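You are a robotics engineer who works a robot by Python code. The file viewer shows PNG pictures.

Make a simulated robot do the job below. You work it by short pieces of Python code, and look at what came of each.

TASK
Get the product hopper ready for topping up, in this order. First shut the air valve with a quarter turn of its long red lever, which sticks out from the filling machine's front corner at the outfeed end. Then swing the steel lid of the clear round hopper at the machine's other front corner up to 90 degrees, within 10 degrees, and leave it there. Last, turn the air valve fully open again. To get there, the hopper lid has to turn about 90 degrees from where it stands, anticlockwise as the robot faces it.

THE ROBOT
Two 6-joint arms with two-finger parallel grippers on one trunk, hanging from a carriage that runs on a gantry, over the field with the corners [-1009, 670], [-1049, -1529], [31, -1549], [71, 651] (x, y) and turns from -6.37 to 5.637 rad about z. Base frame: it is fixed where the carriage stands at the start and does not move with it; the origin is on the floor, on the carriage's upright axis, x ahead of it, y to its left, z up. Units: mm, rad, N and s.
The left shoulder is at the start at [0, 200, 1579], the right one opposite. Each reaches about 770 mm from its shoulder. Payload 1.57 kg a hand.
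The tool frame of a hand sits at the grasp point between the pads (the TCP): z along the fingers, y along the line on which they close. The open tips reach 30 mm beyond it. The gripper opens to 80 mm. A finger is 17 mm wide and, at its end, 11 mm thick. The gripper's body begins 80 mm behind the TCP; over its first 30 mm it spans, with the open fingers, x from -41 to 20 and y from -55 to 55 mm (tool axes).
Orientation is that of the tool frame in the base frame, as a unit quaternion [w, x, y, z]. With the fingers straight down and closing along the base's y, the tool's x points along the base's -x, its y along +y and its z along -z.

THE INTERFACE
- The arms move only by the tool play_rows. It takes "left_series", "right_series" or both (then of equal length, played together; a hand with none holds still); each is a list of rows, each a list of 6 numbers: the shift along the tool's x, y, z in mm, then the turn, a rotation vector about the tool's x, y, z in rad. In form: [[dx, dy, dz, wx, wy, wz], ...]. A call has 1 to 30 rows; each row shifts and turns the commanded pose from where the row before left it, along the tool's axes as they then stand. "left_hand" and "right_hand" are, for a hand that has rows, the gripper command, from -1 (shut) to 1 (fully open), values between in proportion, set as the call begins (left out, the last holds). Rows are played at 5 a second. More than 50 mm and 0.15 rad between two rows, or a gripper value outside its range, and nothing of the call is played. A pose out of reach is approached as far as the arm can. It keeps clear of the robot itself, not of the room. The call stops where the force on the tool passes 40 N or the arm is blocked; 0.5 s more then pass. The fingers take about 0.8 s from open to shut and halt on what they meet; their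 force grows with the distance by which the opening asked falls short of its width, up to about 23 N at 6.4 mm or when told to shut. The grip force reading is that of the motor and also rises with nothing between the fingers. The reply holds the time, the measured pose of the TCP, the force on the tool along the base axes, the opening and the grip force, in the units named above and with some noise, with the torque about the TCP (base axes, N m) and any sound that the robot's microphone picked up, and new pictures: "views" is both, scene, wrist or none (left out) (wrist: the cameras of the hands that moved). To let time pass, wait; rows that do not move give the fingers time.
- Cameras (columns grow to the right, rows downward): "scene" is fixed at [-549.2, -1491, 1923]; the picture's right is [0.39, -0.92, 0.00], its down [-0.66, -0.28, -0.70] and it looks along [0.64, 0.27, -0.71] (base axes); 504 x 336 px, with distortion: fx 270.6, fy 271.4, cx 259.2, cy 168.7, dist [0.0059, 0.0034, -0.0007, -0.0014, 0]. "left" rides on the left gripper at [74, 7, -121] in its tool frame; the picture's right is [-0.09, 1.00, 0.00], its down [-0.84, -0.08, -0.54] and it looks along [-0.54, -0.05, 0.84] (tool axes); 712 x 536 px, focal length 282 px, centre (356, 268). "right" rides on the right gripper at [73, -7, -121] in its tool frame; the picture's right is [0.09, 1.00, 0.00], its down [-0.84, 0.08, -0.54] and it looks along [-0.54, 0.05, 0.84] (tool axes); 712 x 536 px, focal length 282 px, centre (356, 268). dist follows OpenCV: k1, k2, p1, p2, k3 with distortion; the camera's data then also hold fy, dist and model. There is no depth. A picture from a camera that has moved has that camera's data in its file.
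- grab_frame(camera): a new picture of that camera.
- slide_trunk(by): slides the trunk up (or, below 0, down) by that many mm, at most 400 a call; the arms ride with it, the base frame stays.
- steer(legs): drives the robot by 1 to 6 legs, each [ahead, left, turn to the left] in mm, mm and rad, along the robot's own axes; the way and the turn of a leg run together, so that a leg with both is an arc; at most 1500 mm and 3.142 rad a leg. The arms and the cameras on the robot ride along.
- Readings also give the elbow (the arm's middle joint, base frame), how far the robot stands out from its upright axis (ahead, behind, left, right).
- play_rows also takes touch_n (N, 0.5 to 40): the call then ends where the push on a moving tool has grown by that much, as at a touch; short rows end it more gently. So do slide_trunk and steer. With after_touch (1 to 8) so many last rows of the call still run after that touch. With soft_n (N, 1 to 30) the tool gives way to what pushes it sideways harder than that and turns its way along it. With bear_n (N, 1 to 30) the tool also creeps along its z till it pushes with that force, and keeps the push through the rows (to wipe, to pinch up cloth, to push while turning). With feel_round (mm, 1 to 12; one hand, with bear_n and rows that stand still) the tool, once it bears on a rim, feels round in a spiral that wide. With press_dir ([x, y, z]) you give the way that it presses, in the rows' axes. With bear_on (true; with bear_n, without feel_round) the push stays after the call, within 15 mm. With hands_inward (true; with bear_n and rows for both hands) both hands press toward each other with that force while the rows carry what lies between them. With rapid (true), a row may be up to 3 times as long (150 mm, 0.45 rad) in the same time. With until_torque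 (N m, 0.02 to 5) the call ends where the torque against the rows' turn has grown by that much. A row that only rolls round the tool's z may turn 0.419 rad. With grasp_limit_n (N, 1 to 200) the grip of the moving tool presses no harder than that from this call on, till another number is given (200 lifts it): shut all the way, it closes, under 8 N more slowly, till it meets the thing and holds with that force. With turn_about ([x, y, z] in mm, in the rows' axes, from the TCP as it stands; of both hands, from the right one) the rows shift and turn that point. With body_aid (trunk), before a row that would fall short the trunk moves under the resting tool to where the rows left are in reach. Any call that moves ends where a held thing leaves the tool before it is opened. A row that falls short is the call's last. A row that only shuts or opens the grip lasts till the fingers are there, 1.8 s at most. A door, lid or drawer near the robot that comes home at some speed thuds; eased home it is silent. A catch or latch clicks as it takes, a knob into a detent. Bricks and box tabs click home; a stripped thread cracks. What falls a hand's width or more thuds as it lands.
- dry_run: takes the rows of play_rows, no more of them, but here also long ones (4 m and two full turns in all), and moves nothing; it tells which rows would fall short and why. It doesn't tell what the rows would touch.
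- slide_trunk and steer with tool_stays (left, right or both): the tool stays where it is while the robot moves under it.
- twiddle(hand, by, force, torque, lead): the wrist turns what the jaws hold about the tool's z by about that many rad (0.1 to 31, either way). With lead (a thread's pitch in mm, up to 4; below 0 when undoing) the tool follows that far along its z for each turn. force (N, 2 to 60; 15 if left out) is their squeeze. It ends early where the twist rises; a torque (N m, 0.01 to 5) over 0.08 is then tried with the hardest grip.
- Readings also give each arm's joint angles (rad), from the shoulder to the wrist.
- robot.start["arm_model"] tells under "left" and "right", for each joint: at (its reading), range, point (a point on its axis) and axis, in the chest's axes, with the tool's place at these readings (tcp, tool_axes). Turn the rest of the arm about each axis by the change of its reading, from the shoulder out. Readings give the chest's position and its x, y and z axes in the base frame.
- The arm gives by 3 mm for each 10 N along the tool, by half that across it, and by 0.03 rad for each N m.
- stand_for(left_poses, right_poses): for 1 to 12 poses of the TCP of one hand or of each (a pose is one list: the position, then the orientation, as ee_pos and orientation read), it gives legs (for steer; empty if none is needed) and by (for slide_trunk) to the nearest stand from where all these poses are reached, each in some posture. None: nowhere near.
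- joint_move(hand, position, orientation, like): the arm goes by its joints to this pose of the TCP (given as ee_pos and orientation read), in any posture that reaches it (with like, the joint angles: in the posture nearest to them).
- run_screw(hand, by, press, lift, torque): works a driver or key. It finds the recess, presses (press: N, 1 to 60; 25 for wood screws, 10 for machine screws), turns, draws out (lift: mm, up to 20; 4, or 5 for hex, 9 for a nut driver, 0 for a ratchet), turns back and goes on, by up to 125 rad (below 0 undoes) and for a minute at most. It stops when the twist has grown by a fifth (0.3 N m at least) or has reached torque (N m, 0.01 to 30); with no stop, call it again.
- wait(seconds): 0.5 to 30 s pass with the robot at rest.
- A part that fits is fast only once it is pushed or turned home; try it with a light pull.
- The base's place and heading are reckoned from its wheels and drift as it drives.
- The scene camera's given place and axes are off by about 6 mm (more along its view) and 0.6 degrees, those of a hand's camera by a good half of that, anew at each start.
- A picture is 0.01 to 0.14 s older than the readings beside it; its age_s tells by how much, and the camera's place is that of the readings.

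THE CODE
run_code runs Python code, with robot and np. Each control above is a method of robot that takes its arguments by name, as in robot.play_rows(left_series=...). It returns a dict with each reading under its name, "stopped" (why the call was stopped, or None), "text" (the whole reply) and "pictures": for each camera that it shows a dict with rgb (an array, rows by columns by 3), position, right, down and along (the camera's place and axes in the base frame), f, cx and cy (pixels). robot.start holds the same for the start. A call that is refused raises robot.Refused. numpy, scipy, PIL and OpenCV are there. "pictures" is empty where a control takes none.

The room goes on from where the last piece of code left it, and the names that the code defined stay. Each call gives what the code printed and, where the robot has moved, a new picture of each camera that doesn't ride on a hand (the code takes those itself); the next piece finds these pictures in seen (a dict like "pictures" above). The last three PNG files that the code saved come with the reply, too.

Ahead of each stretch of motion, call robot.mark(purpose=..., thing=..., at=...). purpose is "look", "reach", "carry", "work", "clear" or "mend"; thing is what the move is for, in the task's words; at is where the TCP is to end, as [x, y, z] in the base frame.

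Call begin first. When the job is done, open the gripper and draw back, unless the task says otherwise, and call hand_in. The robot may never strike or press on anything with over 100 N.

Request:
begin()

```text
The code runs in /workdir/runs/start0.
time: 0.0
left_ee_pos: [229.2, 199.2, 889.7]
left_orientation: [0.0, 0.0, 1.0, 0.0]
left_wrist_force: [-0.8, 0.0, 0.5]
left_ft_torque: [0.02, 0.0, -0.03]
left_finger_gap: 79.9
left_gripper_force: 0.0
left_joint angles: [0.0, 0.084, 0.0, 0.859, 0.0, -0.942, 0.0]
left_elbow: [60.5, 198.7, 1276.3]
right_ee_pos: [211.7, -175.4, 890.8]
right_orientation: [0.001, -0.001, 1.0, 0.0]
right_wrist_force: [-0.1, -0.5, 0.0]
right_ft_torque: [0.0, -0.03, 0.02]
right_finger_gap: 80.3
right_gripper_force: 0.0
right_joint angles: [-0.115, 0.021, 0.0, 0.939, 0.0, -0.96, 0.113]
right_elbow: [35.7, -196.8, 1277.4]
trunk travel left (down, up): [-579.0, 57.0]
robot x, y, heading: [2.2, 1.4, -0.002]
stands out: [277.0, 94.0, 263.0, 269.0]
chest position: [0.4, -0.4, 1579.7]
chest axes: [[1.0, 0.0, 0.0], [0.0, 1.0, 0.0], [0.0, 0.0, 1.0]]
at 0 s; pictures: scene
```

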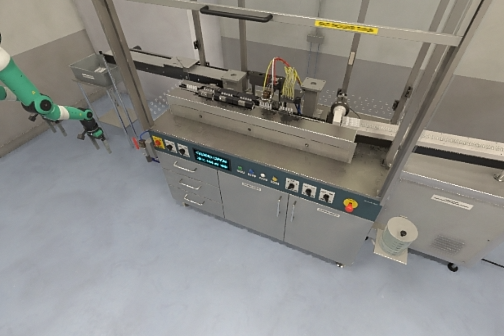

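```python
from PIL import Image
import json
print(robot.start.keys())
print(robot.start['text'])
print(json.dumps(robot.start['arm_model'],default=str))
p=robot.start['pictures']['scene']
print({k:v for k,v in p.items() if k!='rgb'})
im=Image.fromarray(p['rgb']); im.resize((1512,1008),Image.LANCZOS).save('s.png')
for c in ['left','right']:
    r=robot.grab_frame(camera=c)
    q=r['pictures'][c]
    print({k:v for k,v in q.items() if k!='rgb'})
    Image.fromarray(q['rgb']).save(c+'.png')
```

```text
dict_keys(['stopped', 'text', 'time', 'left_ee_pos', 'left_orientation', 'left_wrist_force', 'left_ft_torque', 'left_finger_gap', 'left_gripper_force', 'left_joint angles', 'left_elbow', 'right_ee_pos', 'right_orientation', 'right_wrist_force', 'right_ft_torque', 'right_finger_gap', 'right_gripper_force', 'right_joint angles', 'right_elbow', 'trunk travel left (down, up)', 'robot x, y, heading', 'stands out', 'chest position', 'chest axes', 'pictures', 'arm_model'])
time: 0.0
left_ee_pos: [229.2, 199.2, 889.7]
left_orientation: [0.0, 0.0, 1.0, 0.0]
left_wrist_force: [-0.8, 0.0, 0.5]
left_ft_torque: [0.02, 0.0, -0.03]
left_finger_gap: 79.9
left_gripper_force: 0.0
left_joint angles: [0.0, 0.084, 0.0, 0.859, 0.0, -0.942, 0.0]
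left_elbow: [60.5, 198.7, 1276.3]
right_ee_pos: [211.7, -175.4, 890.8]
right_orientation: [0.001, -0.001, 1.0, 0.0]
right_wrist_force: [-0.1, -0.5, 0.0]
right_ft_torque: [0.0, -0.03, 0.02]
right_finger_gap: 80.3
right_gripper_force: 0.0
right_joint angles: [-0.115, 0.021, 0.0, 0.939, 0.0, -0.96, 0.113]
right_elbow: [35.7, -196.8, 1277.4]
trunk travel left (down, up): [-579.0, 57.0]
robot x, y, heading: [2.2, 1.4, -0.002]
stands out: [277.0, 94.0, 263.0, 269.0]
chest position: [0.4, -0.4, 1579.7]
chest axes: [[1.0, 0.0, 0.0], [0.0, 1.0, 0.0], [0.0, 0.0, 1.0]]
{"left": {"at": [-0.00017, 0.08378, 0.0, 0.85835, 0.0, -0.94213, 0.00017], "range": [[-1.8675, 1.8675], [-1.15192, 2.16421], [0.0, 0.0], [0.03491, 2.56563], [-2.86234, 2.86234], [-0.95993, 2.00713], [-3.00197, 3.00197]], "point": [[0.0, 199.6, 95.2], [0.0, 199.6, 0.0], [7.6, 199.6, -90.5], [58.6, 199.6, -299.0], [99.8, 199.6, -370.3], [229.1, 199.5, -464.3], [229.1, 199.6, -534.3]], "axis": [[0.0, 0.0, 1.0], [-0.0001, -1.0, 0.0], [0.0, 0.0, 0.0], [-0.0001, -1.0, 0.0], [-0.8087, 0.0001, 0.5882], [-0.0001, -1.0, -0.0001], [0.0001, -0.0001, 1.0]], "slides": [false, false, false, false, false, false, false], "tcp": [229.1, 199.6, -689.3], "tool_axes": [[-1.0, 0.0, 0.0001], [0.0, 1.0, 0.0001], [-0.0001, 0.0001, -1.0]]}, "right": {"at": [-0.11432, 0.02147, 0.0, 0.93969, 0.00017, -0.95993, 0.11432], "range": [[-1.8675, 1.8675], [-1.15192, 2.16421], [0.0, 0.0], [0.03491, 2.56563], [-2.86234, 2.86234], [-0.95993, 2.00713], [-3.00197, 3.00197]], "point": [[0.0, -199.6, 95.2], [0.0, -199.6, 0.0], [1.9, -199.3, -90.8], [39.6, -195.0, -302.1], [81.9, -190.2, -372.6], [212.1, -175.2, -464.1], [212.2, -175.2, -534.1]], "axis": [[0.0, 0.0, -1.0], [0.1141, -0.9935, 0.0], [0.0, 0.0, 0.0], [0.1141, -0.9935, 0.0], [0.8145, 0.0936, -0.5725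], [0.114, -0.9935, -0.0002], [0.0012, 0.0004, -1.0]], "slides": [false, false, false, false, false, false, false], "tcp": [212.4, -175.1, -689.1], "tool_axes": [[-1.0, 0.0, -0.0012], [0.0, 1.0, 0.0004], [0.0012, 0.0004, -1.0]]}}
{'position': array([ -549.2, -1491. ,  1923. ]), 'right': array([ 0.3919, -0.92  ,  0.    ]), 'down': array([-0.6574, -0.2801, -0.6996]), 'along': array([ 0.6436,  0.2742, -0.7146]), 'f': 270.6, 'cx': 259.2, 'cy': 168.7, 'fy': 271.4, 'dist': array([ 0.0059,  0.0034, -0.0007, -0.0014,  0.    ]), 'model': 'radial', 'age_s': 0.047}
{'position': array([ 156.1,  205.8, 1010.9]), 'right': array([9.150e-02, 9.958e-01, 6.000e-04]), 'down': array([ 0.837 , -0.0772,  0.5417]), 'along': array([ 0.5395, -0.0492, -0.8405]), 'f': 282.5, 'cx': 356.0, 'cy': 268.0, 'age_s': 0.036}
{'position': array([ 137.4, -181.5, 1010.6]), 'right': array([-0.092 ,  0.9958,  0.0013]), 'down': array([0.8368, 0.0766, 0.5421]), 'along': array([ 0.5396,  0.051 , -0.8404]), 'f': 282.5, 'cx': 356.0, 'cy': 268.0, 'age_s': 0.04}
at 0 s; pictures: s.png, left.png, right.png
```

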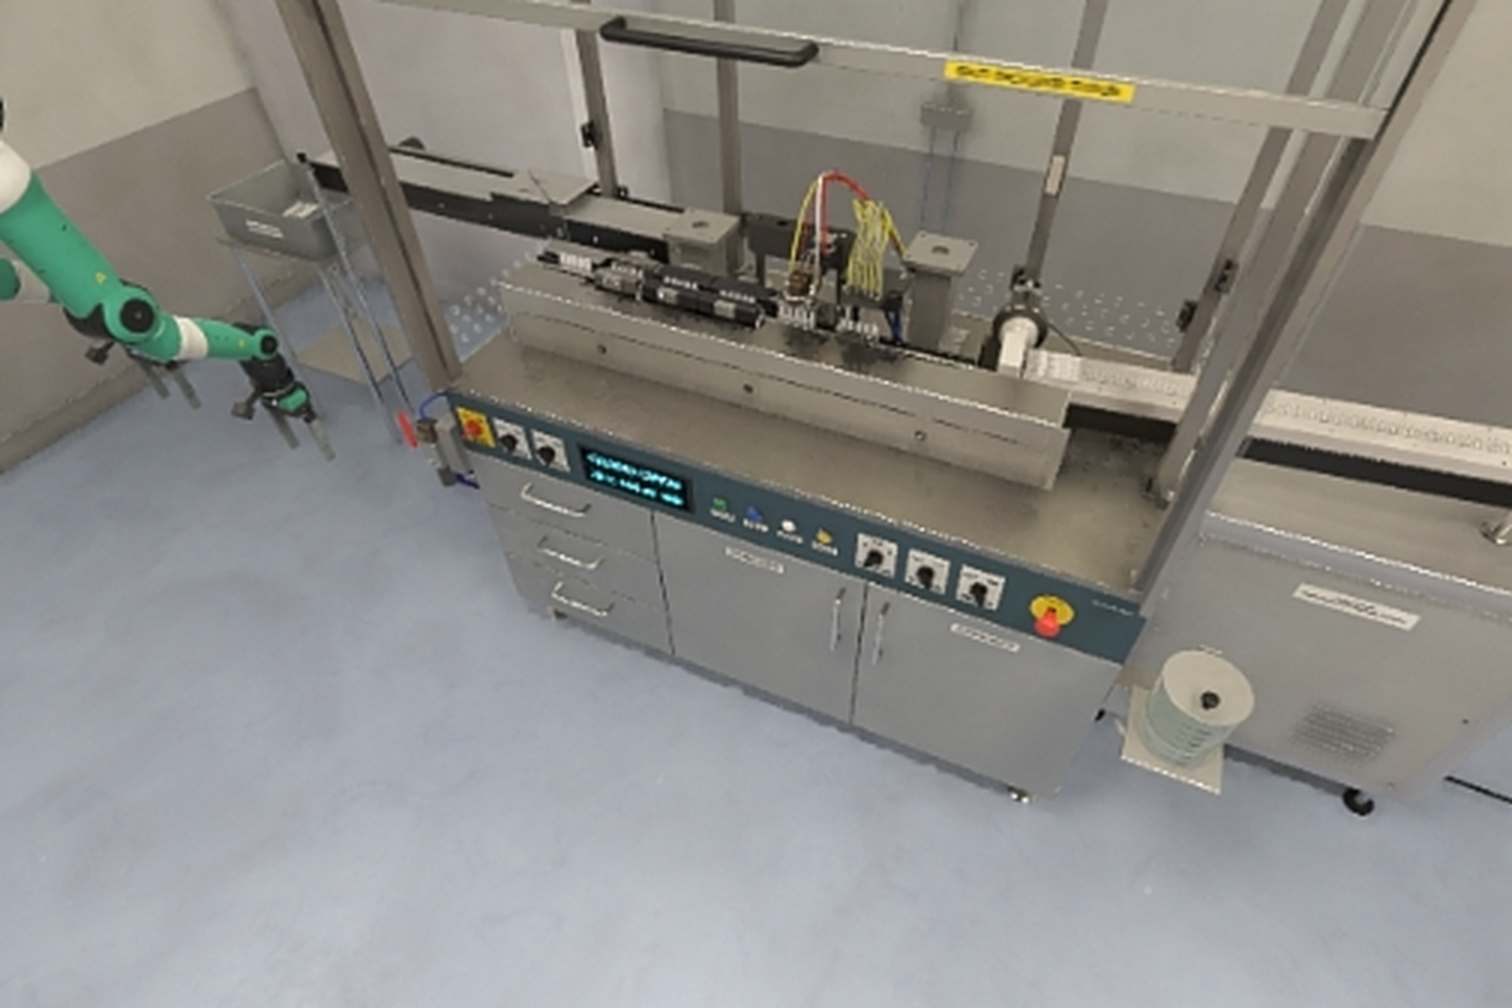

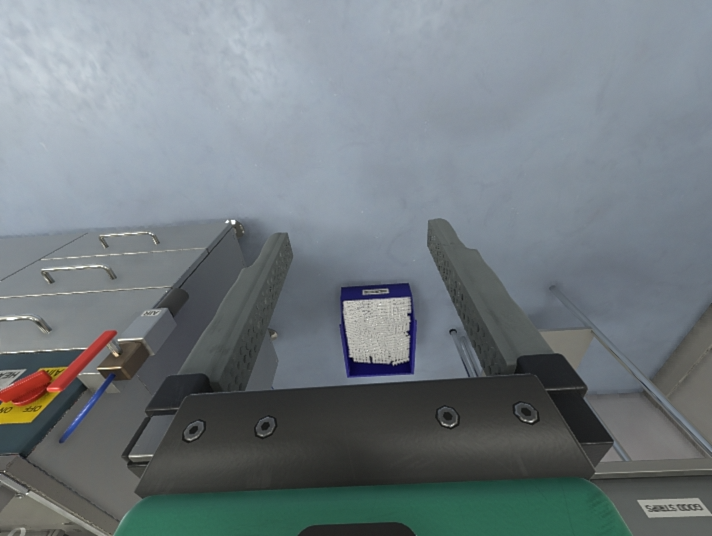

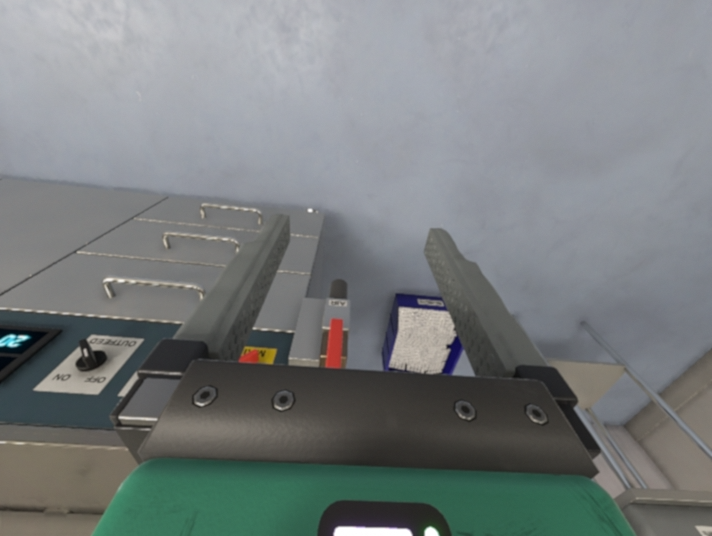

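```python
import cv2
from scipy.spatial.transform import Rotation as Rot
P0={c:robot.grab_frame(camera=c)['pictures'][c] for c in ['scene','left','right']}
def crop(p,x0,y0,x1,y1,s,name,grid=10):
    from PIL import ImageDraw
    rgb=p['rgb'] if isinstance(p,dict) else p
    im=Image.fromarray(rgb).crop((x0,y0,x1,y1)).resize(((x1-x0)*s,(y1-y0)*s),Image.BICUBIC)
    d=ImageDraw.Draw(im)
    for x in range((x0//grid+1)*grid,x1,grid):
        X=(x-x0+0.5)*s; d.line([(X,0),(X,8)],fill=(255,255,0)); d.text((X+2,8),str(x),fill=(255,255,0))
    for y in range((y0//grid+1)*grid,y1,grid):
        Y=(y-y0+0.5)*s; d.line([(0,Y),(8,Y)],fill=(255,255,0)); d.text((10,Y-5),str(y),fill=(255,255,0))
    im.save(name)
def avg(c,n=8):
    ps=[robot.grab_frame(camera=c)['pictures'][c] for i in range(n)]
    q=dict(ps[0]); q['rgb']=np.mean([p['rgb'] for p in ps],0).round().astype(np.uint8)
    for k in ['position','right','down','along']: q[k]=np.mean([p[k] for p in ps],0)
    return q
P0={c:avg(c) for c in ['scene','left','right']}
crop(P0['scene'],115,115,185,175,14,'a.png')
crop(P0['left'],0,270,200,460,5,'b.png',20)
crop(P0['right'],260,250,400,390,7,'c.png',20)
```

```text
at 0 s; pictures: a.png, b.png, c.png
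```

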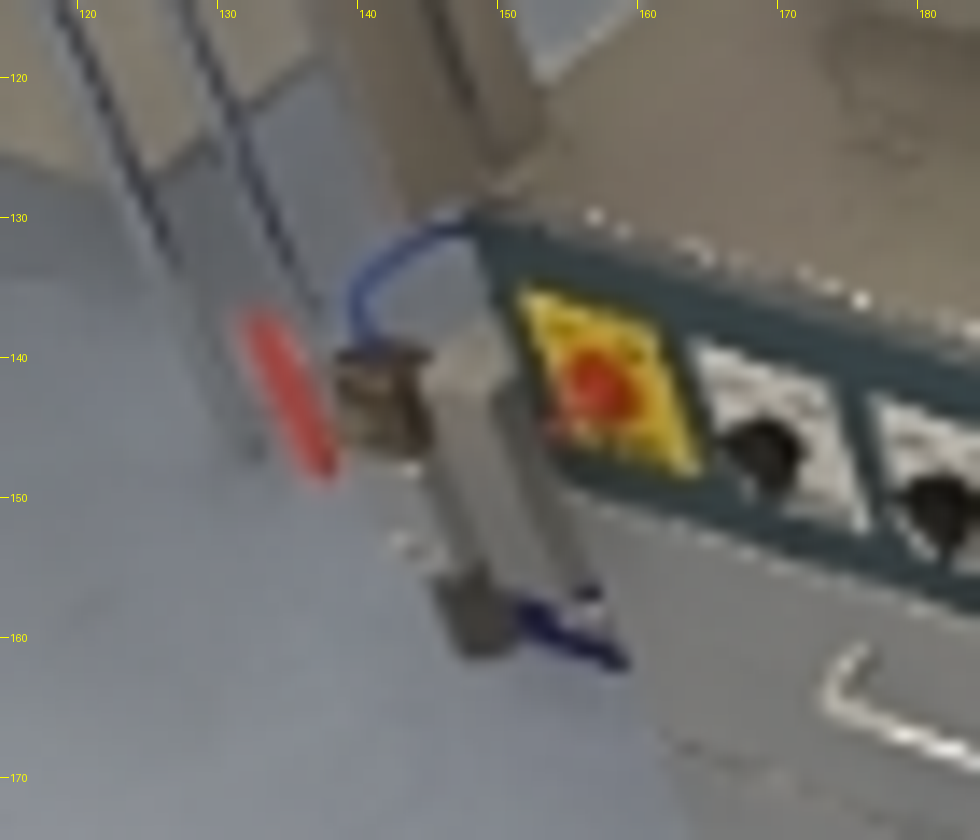

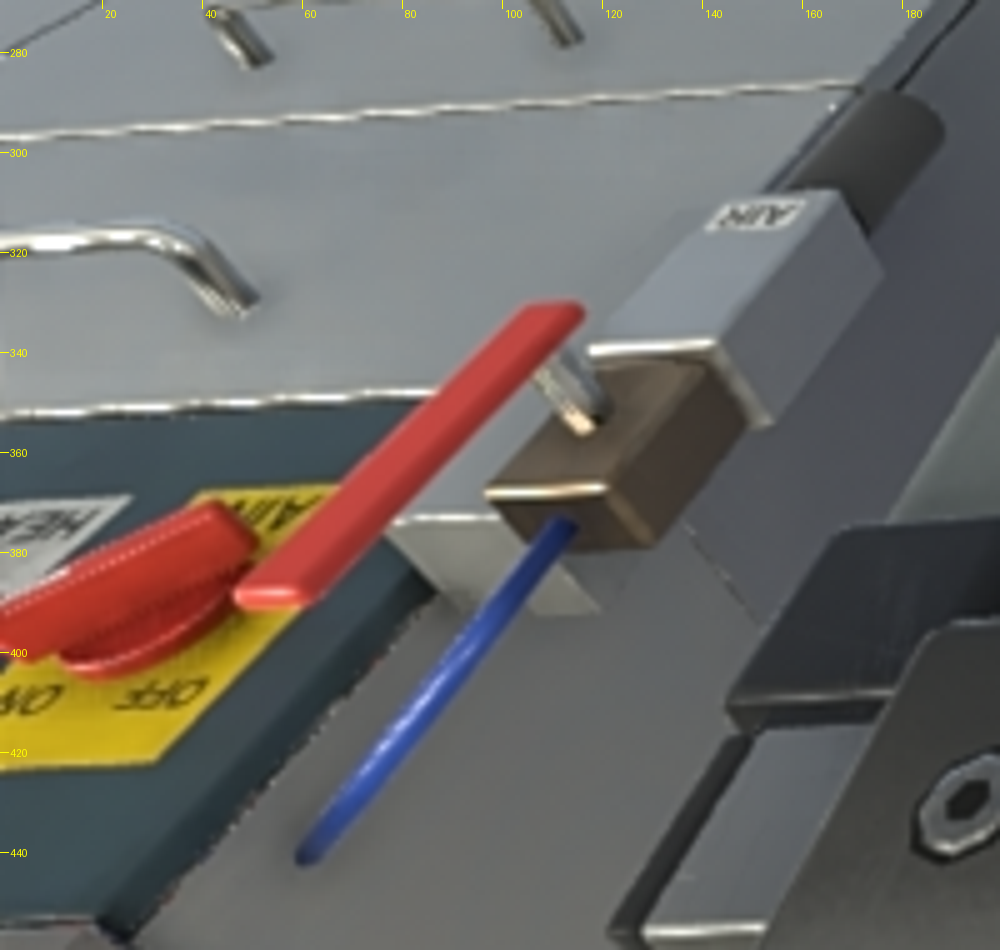

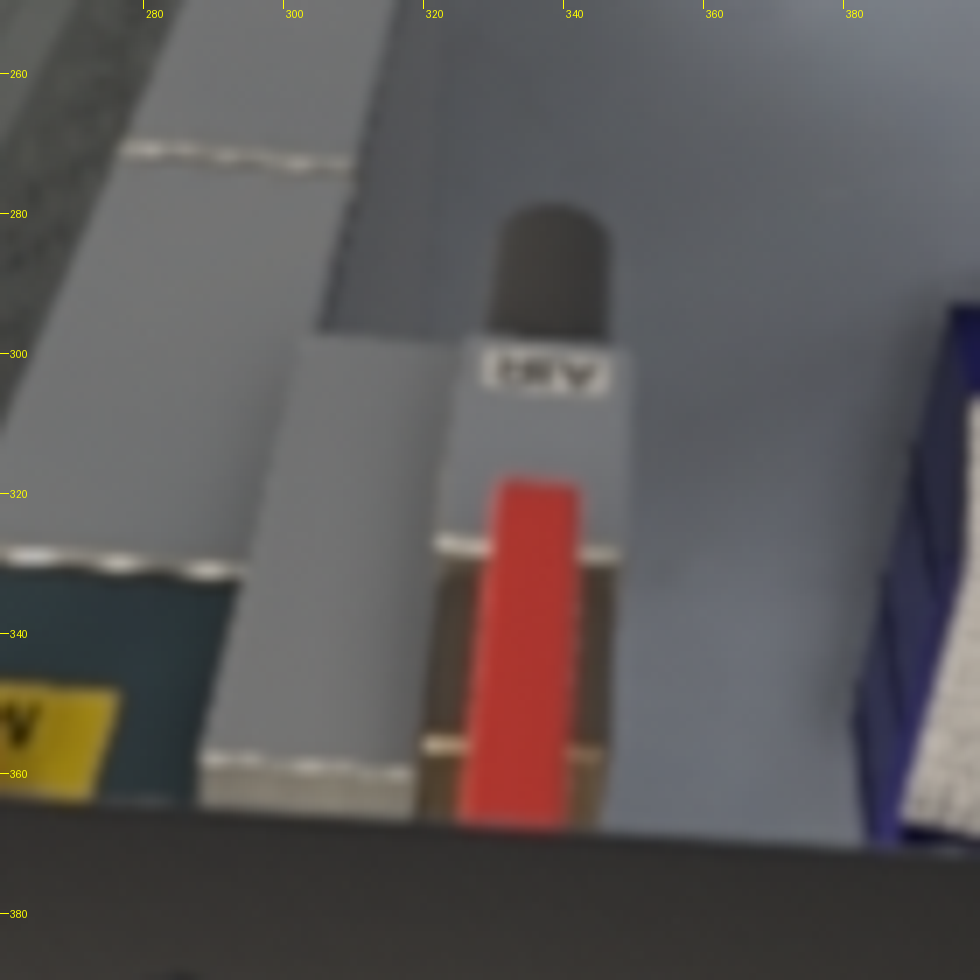

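```python
np.set_printoptions(precision=3,suppress=True,linewidth=150)
def ray(p,u,v):
    fy=p.get('fy',p['f'])
    if 'dist' in p:
        K=np.array([[p['f'],0,p['cx']],[0,fy,p['cy']],[0,0,1]])
        x,y=cv2.undistortPoints(np.array([[[u,v]]],float),K,np.array(p['dist']))[0,0]
    else: x,y=(u-p['cx'])/p['f'],(v-p['cy'])/fy
    d=p['along']+x*p['right']+y*p['down']
    return np.array(p['position'],float),d/np.linalg.norm(d)
def proj(p,X):
    d=np.array(X,float)-p['position']; z=d@p['along']; x=d@p['right']/z; y=d@p['down']/z
    if 'dist' in p:
        k1,k2,p1,p2,k3=p['dist']; r2=x*x+y*y; f=1+k1*r2+k2*r2*r2
        x,y=x*f+2*p1*x*y+p2*(r2+2*x*x), y*f+p1*(r2+2*y*y)+2*p2*x*y
    return np.array([p['cx']+p['f']*x,p['cy']+p.get('fy',p['f'])*y])
def tri(obs,name=''):
    A=np.zeros((3,3));b=np.zeros(3)
    W=[1]*len(obs)
    for it in range(2):
        A=np.zeros((3,3));b=np.zeros(3)
        for w,(p,u,v) in zip(W,obs):
            o,d=ray(p,u,v);M=(np.eye(3)-np.outer(d,d))*w;A+=M;b+=M@o
        X=np.linalg.solve(A,b)
        W=[1e6/np.sum((X-p['position'])**2) for p,u,v in obs]
    print(name,X.round(1),[ (proj(p,X)-[u,v]).round(1) for p,u,v in obs])
    return X
def onplane(p,u,v,ax,val):
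    o,d=ray(p,u,v); return o+d*(val-o[ax])/d[ax]
S,L,R=P0['scene'],P0['left'],P0['right']
tri([(L,110.5,330),(R,336.5,318),(S,137.5,148.5)],'lever bottom')
tri([(L,110.5,330),(R,336.5,318)],'lever bottom')
tri([(L,54,389),(S,132.7,137.3)],'lever top')
tri([(L,151,312),(R,337.5,302.5)],'AIR')
tri([(L,97,368),(R,320,355.7)],'brass top front -y')
tri([(L,121,367.3),(R,345.7,357.3)],'brass top front +y')
tri([(L,117.5,339.6),(R,321.7,327)],'grey top front -y')
tri([(L,142.5,338.6),(R,348,328.8)],'grey top front +y')
tri([(L,77,373.6),(R,288.5,357.7)],'bracket')
tri([(L,171,287),(R,310,273)],'drawer corner')
tri([(L,67,366.5),(R,276.5,348.3)],'yellow corner')
print('floor feet',onplane(S,339,266,2,0),onplane(S,184,206,2,0))
crop(S,355,195,435,275,12,'a.png')
```

```text
lever bottom [ 422.  -183.1  707.2] [array([ 0. , -2.5]), array([0. , 0.8]), array([ 1.1, -2.5])]
lever bottom [ 422.7 -183.3  707.1] [array([ 0.2, -2.2]), array([-0.1,  1.2])]
lever top [ 422.6 -177.6  806.4] [array([ 0.1, -1.2]), array([ 0.5, -3.1])]
AIR [ 454.6 -183.9  633.4] [array([ 0. , -1.1]), array([-0.1,  0.7])]
brass top front -y [ 464.8 -202.5  741. ] [array([ 0.4, -1.8]), array([-0.1,  1. ])]
brass top front +y [ 465.3 -165.8  741.2] [array([ 0.4, -2.3]), array([-0.1,  1.3])]
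grey top front -y [ 458.9 -205.3  690.6] [array([ 0.2, -1.9]), array([-0.1,  1.1])]
grey top front +y [ 459.8 -164.1  690.5] [array([ 0.2, -2.2]), array([-0.1,  1.4])]
bracket [ 480.7 -248.8  735.1] [array([ 0.5, -2. ]), array([-0.1,  1. ])]
drawer corner [ 498.8 -250.8  488.4] [array([-0.1, -1.9]), array([-0.1,  1.3])]
yellow corner [ 473.1 -267.9  726. ] [array([ 0.6, -2.4]), array([-0.2,  1.2])]
floor feet [  493.503 -1685.809     0.   ] [ 505.386 -326.372    0.   ]
at 0 s; pictures: a.png
```

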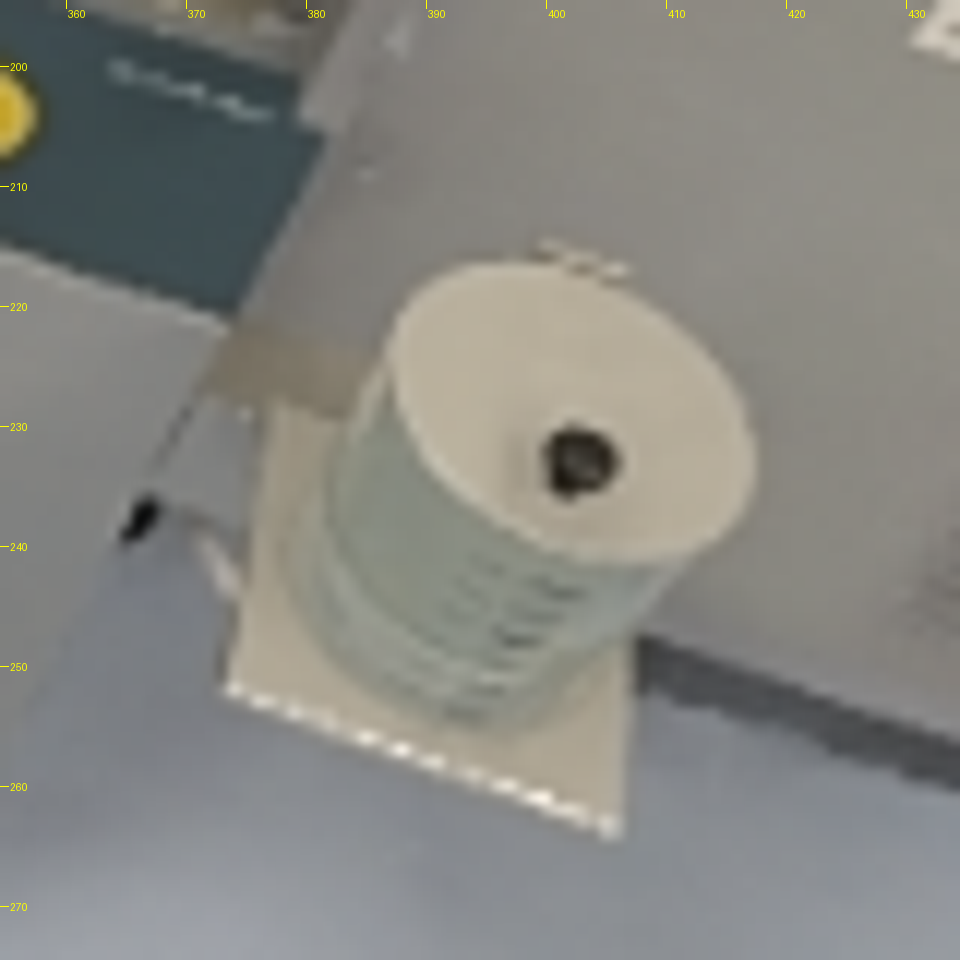

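```python
from scipy.optimize import least_squares
AM=robot.start['arm_model']
def fk(h,q,full=False):
    m=AM[h]; Rm=np.eye(3); t=np.zeros(3); pts=[]
    for i in range(7):
        a=np.array(m['axis'][i],float); p=np.array(m['point'][i],float)
        pts.append(Rm@p+t)
        if np.linalg.norm(a)<0.5: continue
        Ri=Rot.from_rotvec(a/np.linalg.norm(a)*(q[i]-m['at'][i])).as_matrix()
        t=t+Rm@(p-Ri@p); Rm=Rm@Ri
    T=np.array(m['tool_axes']).T
    if full: return Rm@np.array(m['tcp'])+t,Rm@T,pts
    return Rm@np.array(m['tcp'])+t,Rm@T
def ik(h,pos,Rm,chest,yaw=0,q0=None):
    m=AM[h]; idx=[0,1,3,4,5,6]
    C=Rot.from_euler('z',yaw).as_matrix()
    pl=C.T@(np.array(pos)-chest); Rl=C.T@Rm
    lo=np.array([m['range'][i][0] for i in idx]);hi=np.array([m['range'][i][1] for i in idx])
    x0=np.clip(np.array(q0 if q0 is not None else m['at'])[idx],lo+1e-3,hi-1e-3)
    def f(x):
        q=np.zeros(7);q[idx]=x;p,Rr=fk(h,q)
        return np.r_[p-pl,200*Rot.from_matrix(Rr@Rl.T).as_rotvec()]
    s=least_squares(f,x0,bounds=(lo,hi));q=np.zeros(7);q[idx]=s.x
    return q,np.linalg.norm(s.fun)
def q2R(q): return Rot.from_quat([q[1],q[2],q[3],q[0]]).as_matrix()
def R2q(Rm):
    q=Rot.from_matrix(Rm).as_quat(); return [q[3],q[0],q[1],q[2]]
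def rv(v): return Rot.from_rotvec(np.array(v,float)).as_matrix()
def rows_from(p0,R0,poses):
    rows=[]
    for p,Rm in poses:
        rows.append(list(map(float,np.r_[R0.T@(p-p0),Rot.from_matrix(R0.T@Rm).as_rotvec()])));p0,R0=p,Rm
    return rows
def interp(p0,R0,p1,R1,n,ease=False):
    w=Rot.from_matrix(R0.T@R1).as_rotvec(); out=[]
    for i in range(1,n+1):
        s=i/n
        if ease: s=0.5*s+0.5*(0.5-0.5*np.cos(np.pi*s))
        out.append((p0+(p1-p0)*s,R0@rv(w*s)))
    return out
def pose(r,h='right'): return np.array(r[h+'_ee_pos'],float),q2R(r[h+'_orientation'])
YAW=-0.018
M=rv([0,0,YAW]); mx,my,mz=M.T
Rf=M@np.array([[0,0,1],[0,1,0],[-1,0,0]],float)
for cz in [1300,1250,1200]:
    for p,Rm in [([345,-182,780],Rf),([415,-183,780],Rf),([415,-247,716],rv(mx*np.pi/2)@Rf),([415,-119,716],rv(-mx*np.pi/2)@Rf),([330,-247,716],rv(mx*np.pi/2)@Rf)]:
        print(cz,p,*ik('right',p,Rm,np.array([0,0,cz]),q0=[0,0,0,1,0,0.6,0]))
for u,v in [(374,221),(381.5,205.5)]: print(onplane(S,u,v,0,446))
for u,v in [(155.5,149),(148,130)]: print(onplane(S,u,v,0,473))
for z in [700,750,800,850]:
    print(z,[onplane(S,u,v,2,z).round() for u,v in [(387,224),(417.5,233),(403,217),(400,240),(402.7,233)]])
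```

```text
1300 [345, -182, 780] [-0.178 -0.031  0.     0.599  0.231  1.016 -0.123] 4.569358754572248e-12
1300 [415, -183, 780] [-0.106  0.247  0.     0.251  0.142  1.048 -0.068] 8.174747873345039
1300 [415, -247, 716] [ 0.207  0.239  0.     0.251 -0.221  0.911  1.675] 51.315609417414265
1300 [415, -119, 716] [-0.384  0.258  0.     0.251  0.468  0.917 -1.794] 54.255770249870885
1300 [330, -247, 716] [ 0.369  0.094  0.     0.251 -0.378  1.117  1.696] 35.71593502857792
1250 [345, -182, 780] [-0.178 -0.259  0.     1.181  0.318  0.674 -0.252] 6.187342465109336e-11
1250 [415, -183, 780] [-0.108 -0.039  0.     0.977  0.211  0.644 -0.17 ] 2.930680106185253e-13
1250 [415, -247, 716] [ 0.218  0.25   0.     0.251 -0.23   1.016  1.681] 18.198569666552935
1250 [415, -119, 716] [-0.405  0.272  0.     0.251  0.486  1.022 -1.806] 21.350424147743013
1250 [330, -247, 716] [ 0.39   0.101  0.     0.251 -0.394  1.235  1.704] 2.562372594454053
1200 [345, -182, 780] [-0.178 -0.373  0.     1.527  0.456  0.459 -0.414] 5.741778741084742e-13
1200 [415, -183, 780] [-0.108 -0.163  0.     1.366  0.339  0.388 -0.315] 1.3863272989313364e-12
1200 [415, -247, 716] [ 0.224  0.031  0.     0.805 -0.303  0.758  1.794] 1.8160458840740502e-13
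1200 [415, -119, 716] [-0.419  0.086  0.     0.732  0.6    0.848 -1.995] 1.011828513621434e-12
1200 [330, -247, 716] [ 0.392 -0.238  0.     1.078 -0.531  0.805  1.957] 1.8873025798672004e-13
[  446.    -1739.232   685.513]
[  446.    -1735.718   821.742]
[ 473.    -271.089  669.242]
[ 473.    -266.006  832.169]
700 [array([  442., -1802.,   700.]), array([  447., -1950.,   700.]), array([  522., -1877.,   700.]), array([  369., -1870.,   700.]), array([  417., -1880.,   700.])]
750 [array([  401., -1789.,   750.]), array([  406., -1931.,   750.]), array([  478., -1861.,   750.]), array([  332., -1854.,   750.]), array([  378., -1864.,   750.])]
800 [array([  361., -1776.,   800.]), array([  365., -1912.,   800.]), array([  434., -1845.,   800.]), array([  294., -1839.,   800.]), array([  338., -1848.,   800.])]
850 [array([  320., -1763.,   850.]), array([  325., -1894.,   850.]), array([  390., -1830.,   850.]), array([  257., -1823.,   850.]), array([  299., -1833.,   850.])]
at 0 s; pictures: none, as the robot has not moved
```

```python
def show(r,h='right'):
    print('stopped:',r['stopped'])
    for k in ['time',h+'_ee_pos',h+'_orientation',h+'_wrist_force',h+'_ft_torque',h+'_finger_gap',h+'_gripper_force',h+'_joint angles','chest position','robot x, y, heading']: print(' ',k,r[k])
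    for l in r['text'].split('\n'):
        if not any(l.startswith(k) for k in ['time','left_','right_','trunk travel','robot x','stands','chest']): print(' >',l)
pre=np.array([345,-181,780.])
robot.mark(purpose='reach',thing='red lever of the air valve',at=pre.tolist())
r=robot.slide_trunk(by=-390); show(r)
p0,R0=pose(r)
rows=rows_from(p0,R0,interp(p0,R0,pre,Rf,15,True))
d=robot.dry_run(right_series=rows); print(d['text'])
q=r['right_joint angles']
for p,Rm in interp(p0,R0,pre,Rf,15,True):
    q,e=ik('right',p,Rm,np.array(r['chest position']),q0=q); print(q,round(e,1))
```

```text
stopped: None
  time 5.3
  right_ee_pos [211.8, -174.9, 501.7]
  right_orientation [0.001, -0.001, 1.0, 0.0]
  right_wrist_force [-0.1, 0.6, -0.1]
  right_ft_torque [0.01, 0.0, 0.01]
  right_finger_gap 80.3
  right_gripper_force 0.0
  right_joint angles [-0.113, 0.021, 0.0, 0.941, 0.0, -0.96, 0.113]
  chest position [-1.0, -0.3, 1189.3]
  robot x, y, heading [2.2, 1.4, -0.002]
every row is in reach
[-0.121 -0.045  0.     1.074 -0.01  -0.96   0.125] 2.1
[-0.127 -0.112  0.     1.213 -0.023 -0.96   0.138] 0.7
[-0.135 -0.178  0.     1.342 -0.042 -0.933  0.156] 0.0
[-0.145 -0.243  0.     1.457 -0.067 -0.878  0.181] 0.0
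[-0.158 -0.304  0.     1.554 -0.104 -0.799  0.216] 0.0
[-0.173 -0.358  0.     1.63  -0.158 -0.699  0.268] 0.0
[-0.188 -0.403  0.     1.683 -0.24  -0.584  0.346] 0.0
[-0.203 -0.435  0.     1.713 -0.369 -0.463  0.471] 0.0
[-0.214 -0.455  0.     1.722 -0.584 -0.348  0.679] 0.0
[-0.219 -0.462  0.     1.715 -0.953 -0.258  1.038] 0.0
[-0.219 -0.457  0.     1.697 -1.499 -0.221  1.573] 0.0
[-0.213 -0.445  0.     1.67  -2.012 -0.247  2.075] 0.0
[-0.204 -0.427  0.     1.641 -2.333 -0.305  2.386] 0.0
[-0.195 -0.407  0.     1.613 -2.515 -0.367  2.56 ] 0.0
[-0.187 -0.388  0.     1.589 -2.621 -0.421  2.659] 0.0
at 5 s; pictures: scene
```

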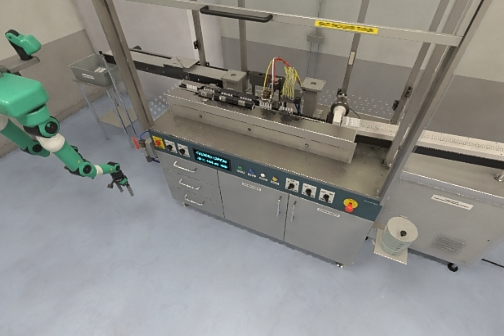

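```python
q,e=ik('right',pre,Rf,np.array(r['chest position']),q0=[0,0,0,1,0,0.6,0]); print(q,e)
r=robot.joint_move(hand='right',position=pre.tolist(),orientation=R2q(Rf),like=q.tolist()); show(r)
R1=avg('right'); L1=avg('left')
Image.fromarray(R1['rgb']).save('a.png')
crop(R1,260,220,460,460,4,'b.png',20)
```

```text
[-0.187 -0.388  0.     1.588  0.521  0.422 -0.483] 1.348590622568934e-12
stopped: None
  time 7.5
  right_ee_pos [344.4, -180.9, 781.3]
  right_orientation [0.706, 0.005, 0.708, -0.006]
  right_wrist_force [0.0, -0.6, -0.9]
  right_ft_torque [-0.01, -0.03, -0.03]
  right_finger_gap 80.3
  right_gripper_force 0.0
  right_joint angles [-0.18, -0.394, 0.0, 1.597, 0.51, 0.41, -0.475]
  chest position [-1.0, -0.3, 1189.3]
  robot x, y, heading [2.2, 1.4, -0.002]
at 8 s; pictures: scene, a.png, b.png
```

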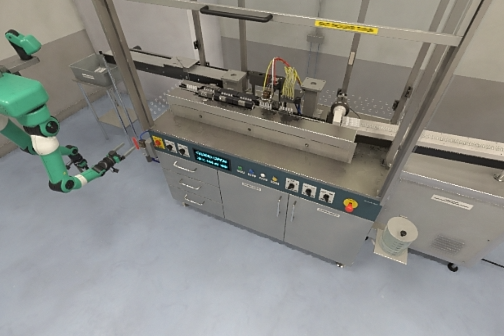

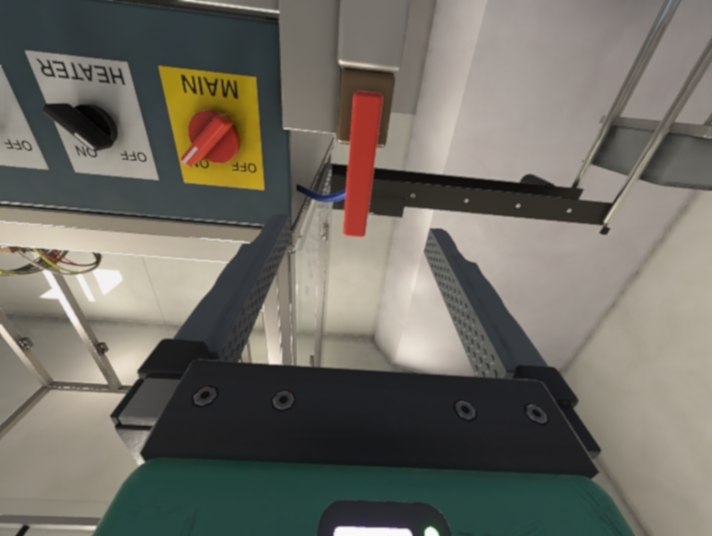

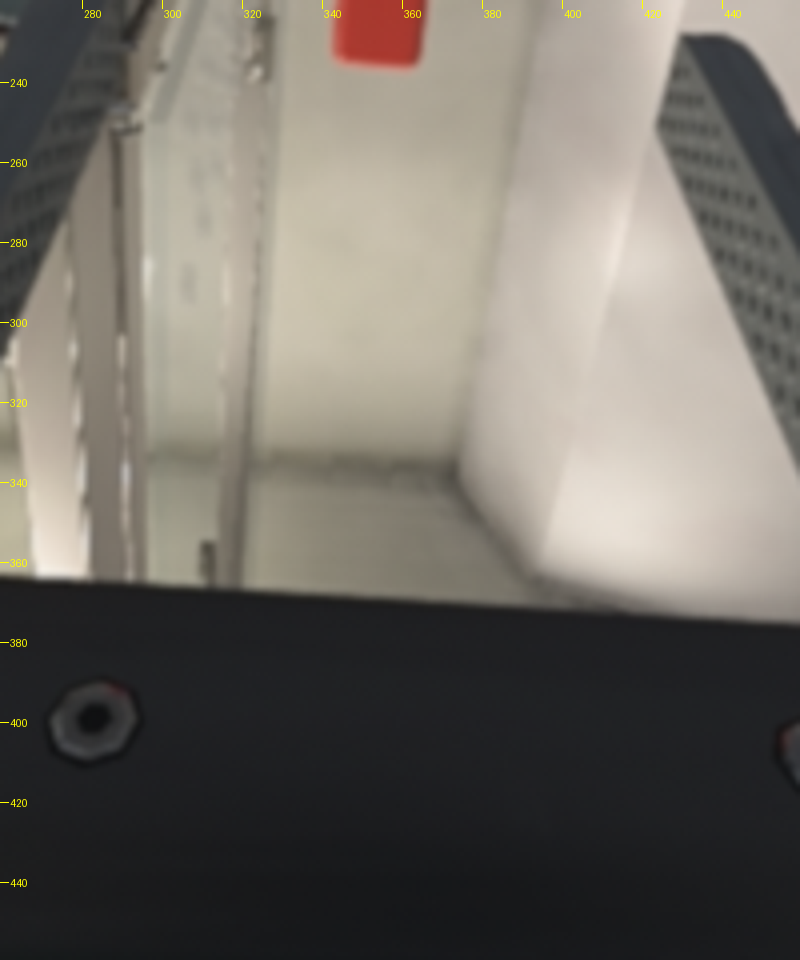

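```python
crop(R1,270,45,450,250,5,'a.png',10)
crop(R1,140,50,300,210,6,'b.png',10)
```

```text
at 8 s; pictures: a.png, b.png
```

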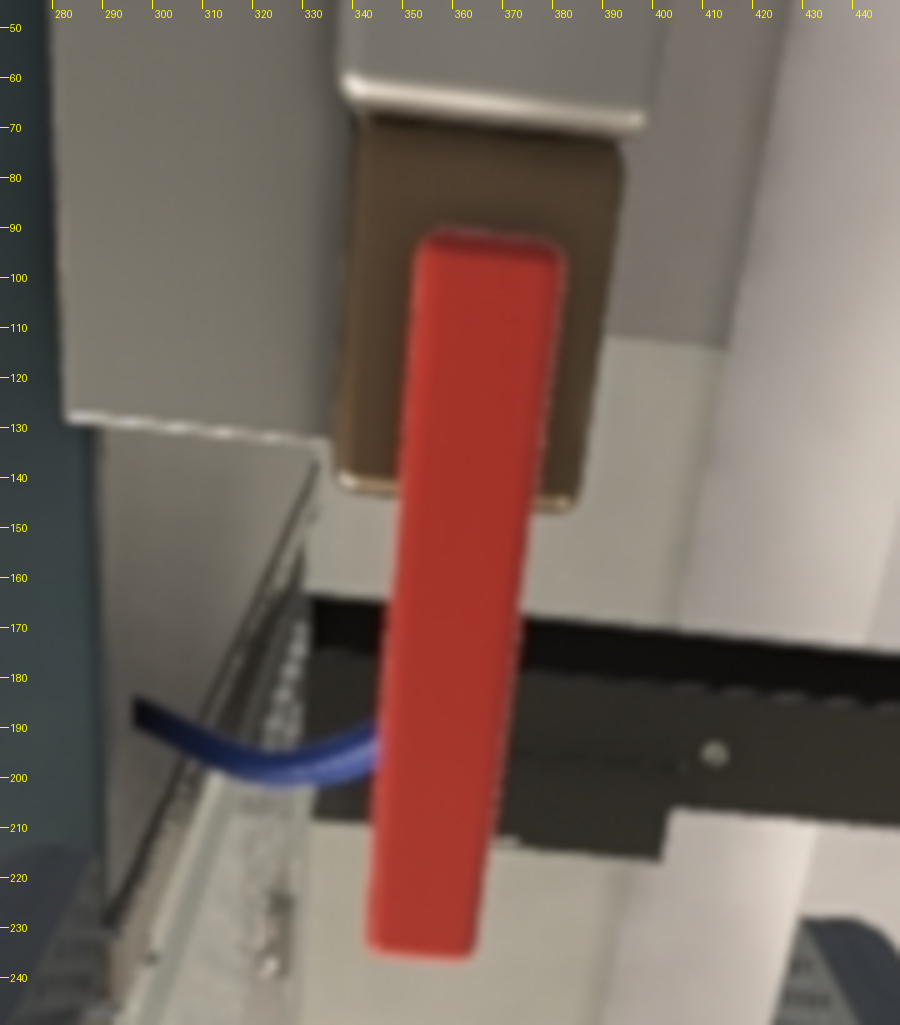

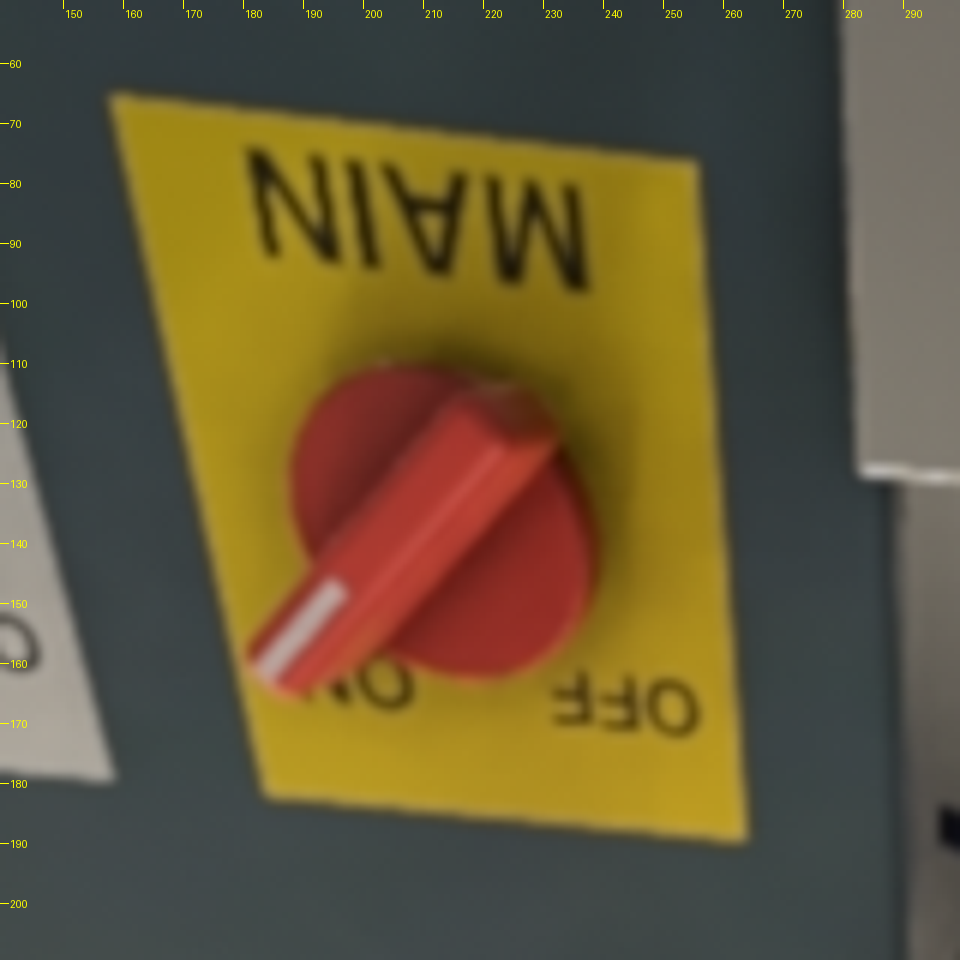

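```python
tri([(R1,367.5,96),(R,336.5,318)],'lever bottom')
tri([(R1,367.5,96),(R,336.5,318),(L,110.5,330)],'lever bottom')
tri([(R1,353.5,236),(L,54,388)],'lever top')
tri([(R1,336.5,141.5),(R,320,355.7)],'brass -y')
tri([(R1,385,146),(R,345.7,357.3)],'brass +y')
tri([(R1,337.5,62),(R,321.7,327)],'grey -y')
tri([(R1,399,68.5),(R,348,328.8)],'grey +y')
tri([(R1,282.5,127.5),(R,288.5,357.7)],'bracket')
tri([(R1,256,76.3),(R,276.5,348.3)],'yellow')
for x in [418,422]:
    print([onplane(R1,u,v,0,x).round(1) for u,v in [(352.7,95),(382.3,98),(343,234.5),(364.5,236.5)]])
print('stem base',onplane(L,117,353,0,464.8), 'lever bottom',onplane(L,110.5,330,0,422.7),'brass top',onplane(L,109,367.6,0,464.8))
print('stem base',onplane(L,117,353,1,-184), 'lever bottom',onplane(L,110.5,330,1,-183.3),'brass top',onplane(L,109,367.6,1,-184),'top',onplane(L,54,388,1,-183.3),onplane(L,55,391.5,1,-183.3))
```

```text
lever bottom [ 416.3 -182.   711.3] [array([-0.4, -0.1]), array([ 0.8, -0. ])]
lever bottom [ 419.7 -181.8  711.1] [array([-0.1, -0.6]), array([0.9, 1.6]), array([-2. , -1.7])]
lever top [ 424.5 -181.5  805.8] [array([ 0.2, -0.2]), array([-1.5,  0.5])]
brass -y [ 459.  -201.4  744.1] [array([-0.3, -0.1]), array([0.5, 0. ])]
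brass +y [ 459.2 -164.2  743.7] [array([-0.7, -0.1]), array([ 1.3, -0.1])]
grey -y [ 452.5 -203.3  694.9] [array([-0.6, -0.1]), array([1.1, 0.1])]
grey +y [ 452.5 -162.6  694.6] [array([-0.7, -0.1]), array([ 1.2, -0.1])]
bracket [ 472.6 -246.   740. ] [array([-0.6, -0.1]), array([0.9, 0.2])]
yellow [ 492.7 -270.6  707.7] [array([-1.2, -0.3]), array([1.6, 0.5])]
[array([ 418. , -190.4,  711.7]), array([ 418. , -172.9,  711.5]), array([ 418. , -189.8,  802.4]), array([ 418. , -173.4,  802.4])]
[array([ 422. , -190.5,  711.8]), array([ 422. , -172.7,  711.6]), array([ 422. , -189.9,  804.3]), array([ 422. , -173.2,  804.3])]
stem base [ 464.8   -189.795  717.728] lever bottom [ 422.7   -180.018  711.805] brass top [ 464.8   -181.645  744.973]
stem base [ 460.278 -184.     722.023] lever bottom [ 424.968 -183.3    709.261] brass top [ 466.677 -184.     743.357] top [ 426.655 -183.3    803.531] [ 430.9   -183.3    805.348]
at 8 s; pictures: none, as the robot has not moved
```

```python
G=np.array([412,-181.6,785.])
robot.mark(purpose='reach',thing='red lever of the air valve',at=G.tolist())
p0,R0=pre,Rf
rows=rows_from(p0,R0,interp(p0,R0,G,Rf,6,True))
r=robot.play_rows(right_series=rows,right_hand=0.1); show(r)
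R2=avg('right',4)
r=robot.play_rows(right_series=[[0]*6],right_hand=-1); show(r)
R3=avg('right',4)
Image.fromarray(R2['rgb']).save('a.png');Image.fromarray(R3['rgb']).save('b.png')
```

```text
stopped: None
  time 9.3
  right_ee_pos [411.2, -181.6, 784.1]
  right_orientation [0.707, 0.005, 0.708, -0.006]
  right_wrist_force [0.4, 0.3, 0.0]
  right_ft_torque [0.0, -0.04, -0.01]
  right_finger_gap 43.8
  right_gripper_force 0.0
  right_joint angles [-0.11, -0.199, 0.0, 1.468, 0.405, 0.326, -0.386]
  chest position [-1.1, -0.3, 1189.3]
  robot x, y, heading [2.2, 1.4, -0.002]
 > right joints allow a turn about the tool's z of: [3.316, -2.618]
stopped: None
  time 10.0
  right_ee_pos [411.3, -182.0, 784.2]
  right_orientation [0.707, 0.004, 0.708, -0.007]
  right_wrist_force [0.1, 0.3, 1.0]
  right_ft_torque [-0.02, -0.13, 0.13]
  right_finger_gap 17.7
  right_gripper_force 23.4
  right_joint angles [-0.11, -0.199, 0.0, 1.468, 0.408, 0.326, -0.393]
  chest position [-1.0, -0.3, 1189.3]
  robot x, y, heading [2.2, 1.4, -0.002]
 > right joints allow a turn about the tool's z of: [3.316, -2.618]
at 10 s; pictures: scene, a.png, b.png
```

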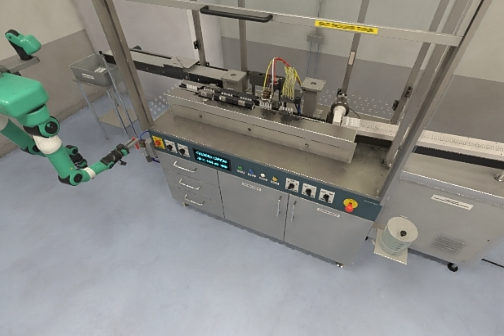

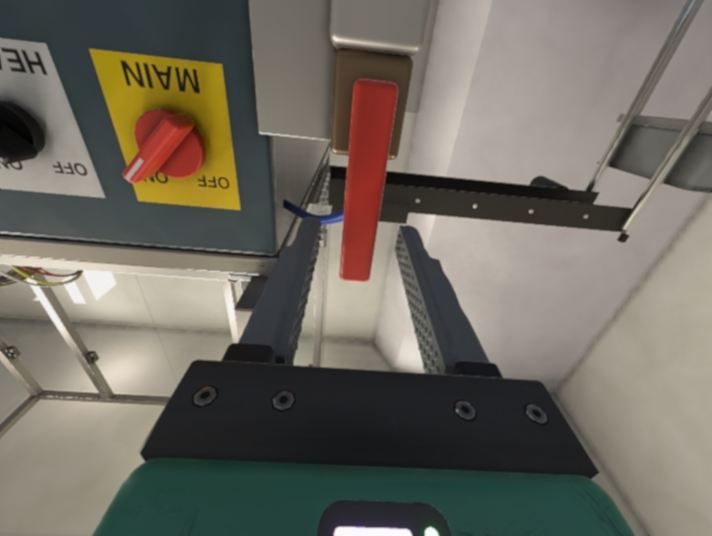

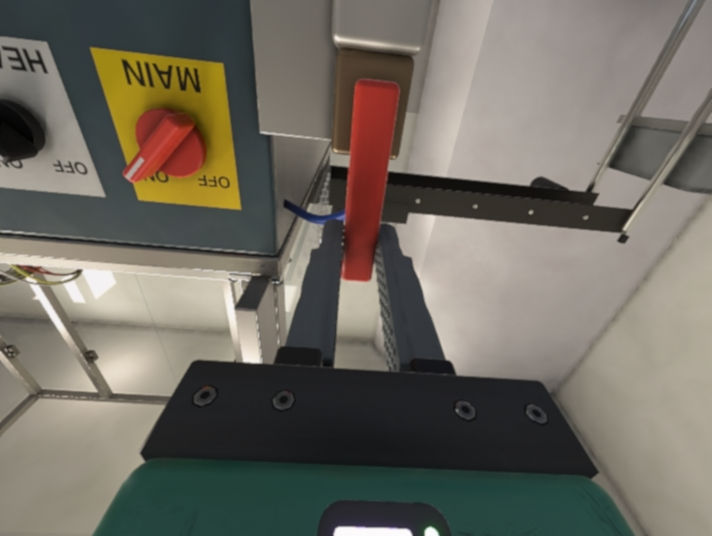

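```python
PIV=np.array([412,-181.8,720.])
def valve_pose(a):
    Q=rv(mx*a); return PIV+Q@(G-PIV),Q@Rf
robot.mark(purpose='work',thing='red lever of the air valve',at=valve_pose(np.pi/2)[0].tolist())
angs=[0.015,0.03,0.05,0.07,0.095,0.12,0.15]
rows=rows_from(G,Rf,[valve_pose(a) for a in angs])
r=robot.play_rows(right_series=rows,touch_n=18); show(r)
print(valve_pose(0.15)[0])
Image.fromarray(avg('right',4)['rgb']).save('a.png')
```

```text
stopped: stopped in row 7 (right hand): the force on the tool changed by as much as was asked; the commanded pose now lies on the row's line, as far along as the tool got
  time 12.4
  right_ee_pos [411.7, -183.3, 783.1]
  right_orientation [0.706, 0.044, 0.706, 0.036]
  right_wrist_force [-1.5, 11.1, 0.4]
  right_ft_torque [-0.37, 0.09, -0.12]
  right_finger_gap 19.6
  right_gripper_force 22.6
  right_joint angles [-0.084, -0.199, 0.0, 1.464, 0.297, 0.319, -0.171]
  chest position [0.6, 0.9, 1190.1]
  robot x, y, heading [2.2, 1.3, -0.002]
 > right joints allow a turn about the tool's z of: [3.142, -2.793]
 > stopped in row 7 (right hand): the force on the tool changed by as much as was asked; the commanded pose now lies on the row's line, as far along as the tool got
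[ 411.825 -191.314  784.3  ]
at 12 s; pictures: scene, a.png
```

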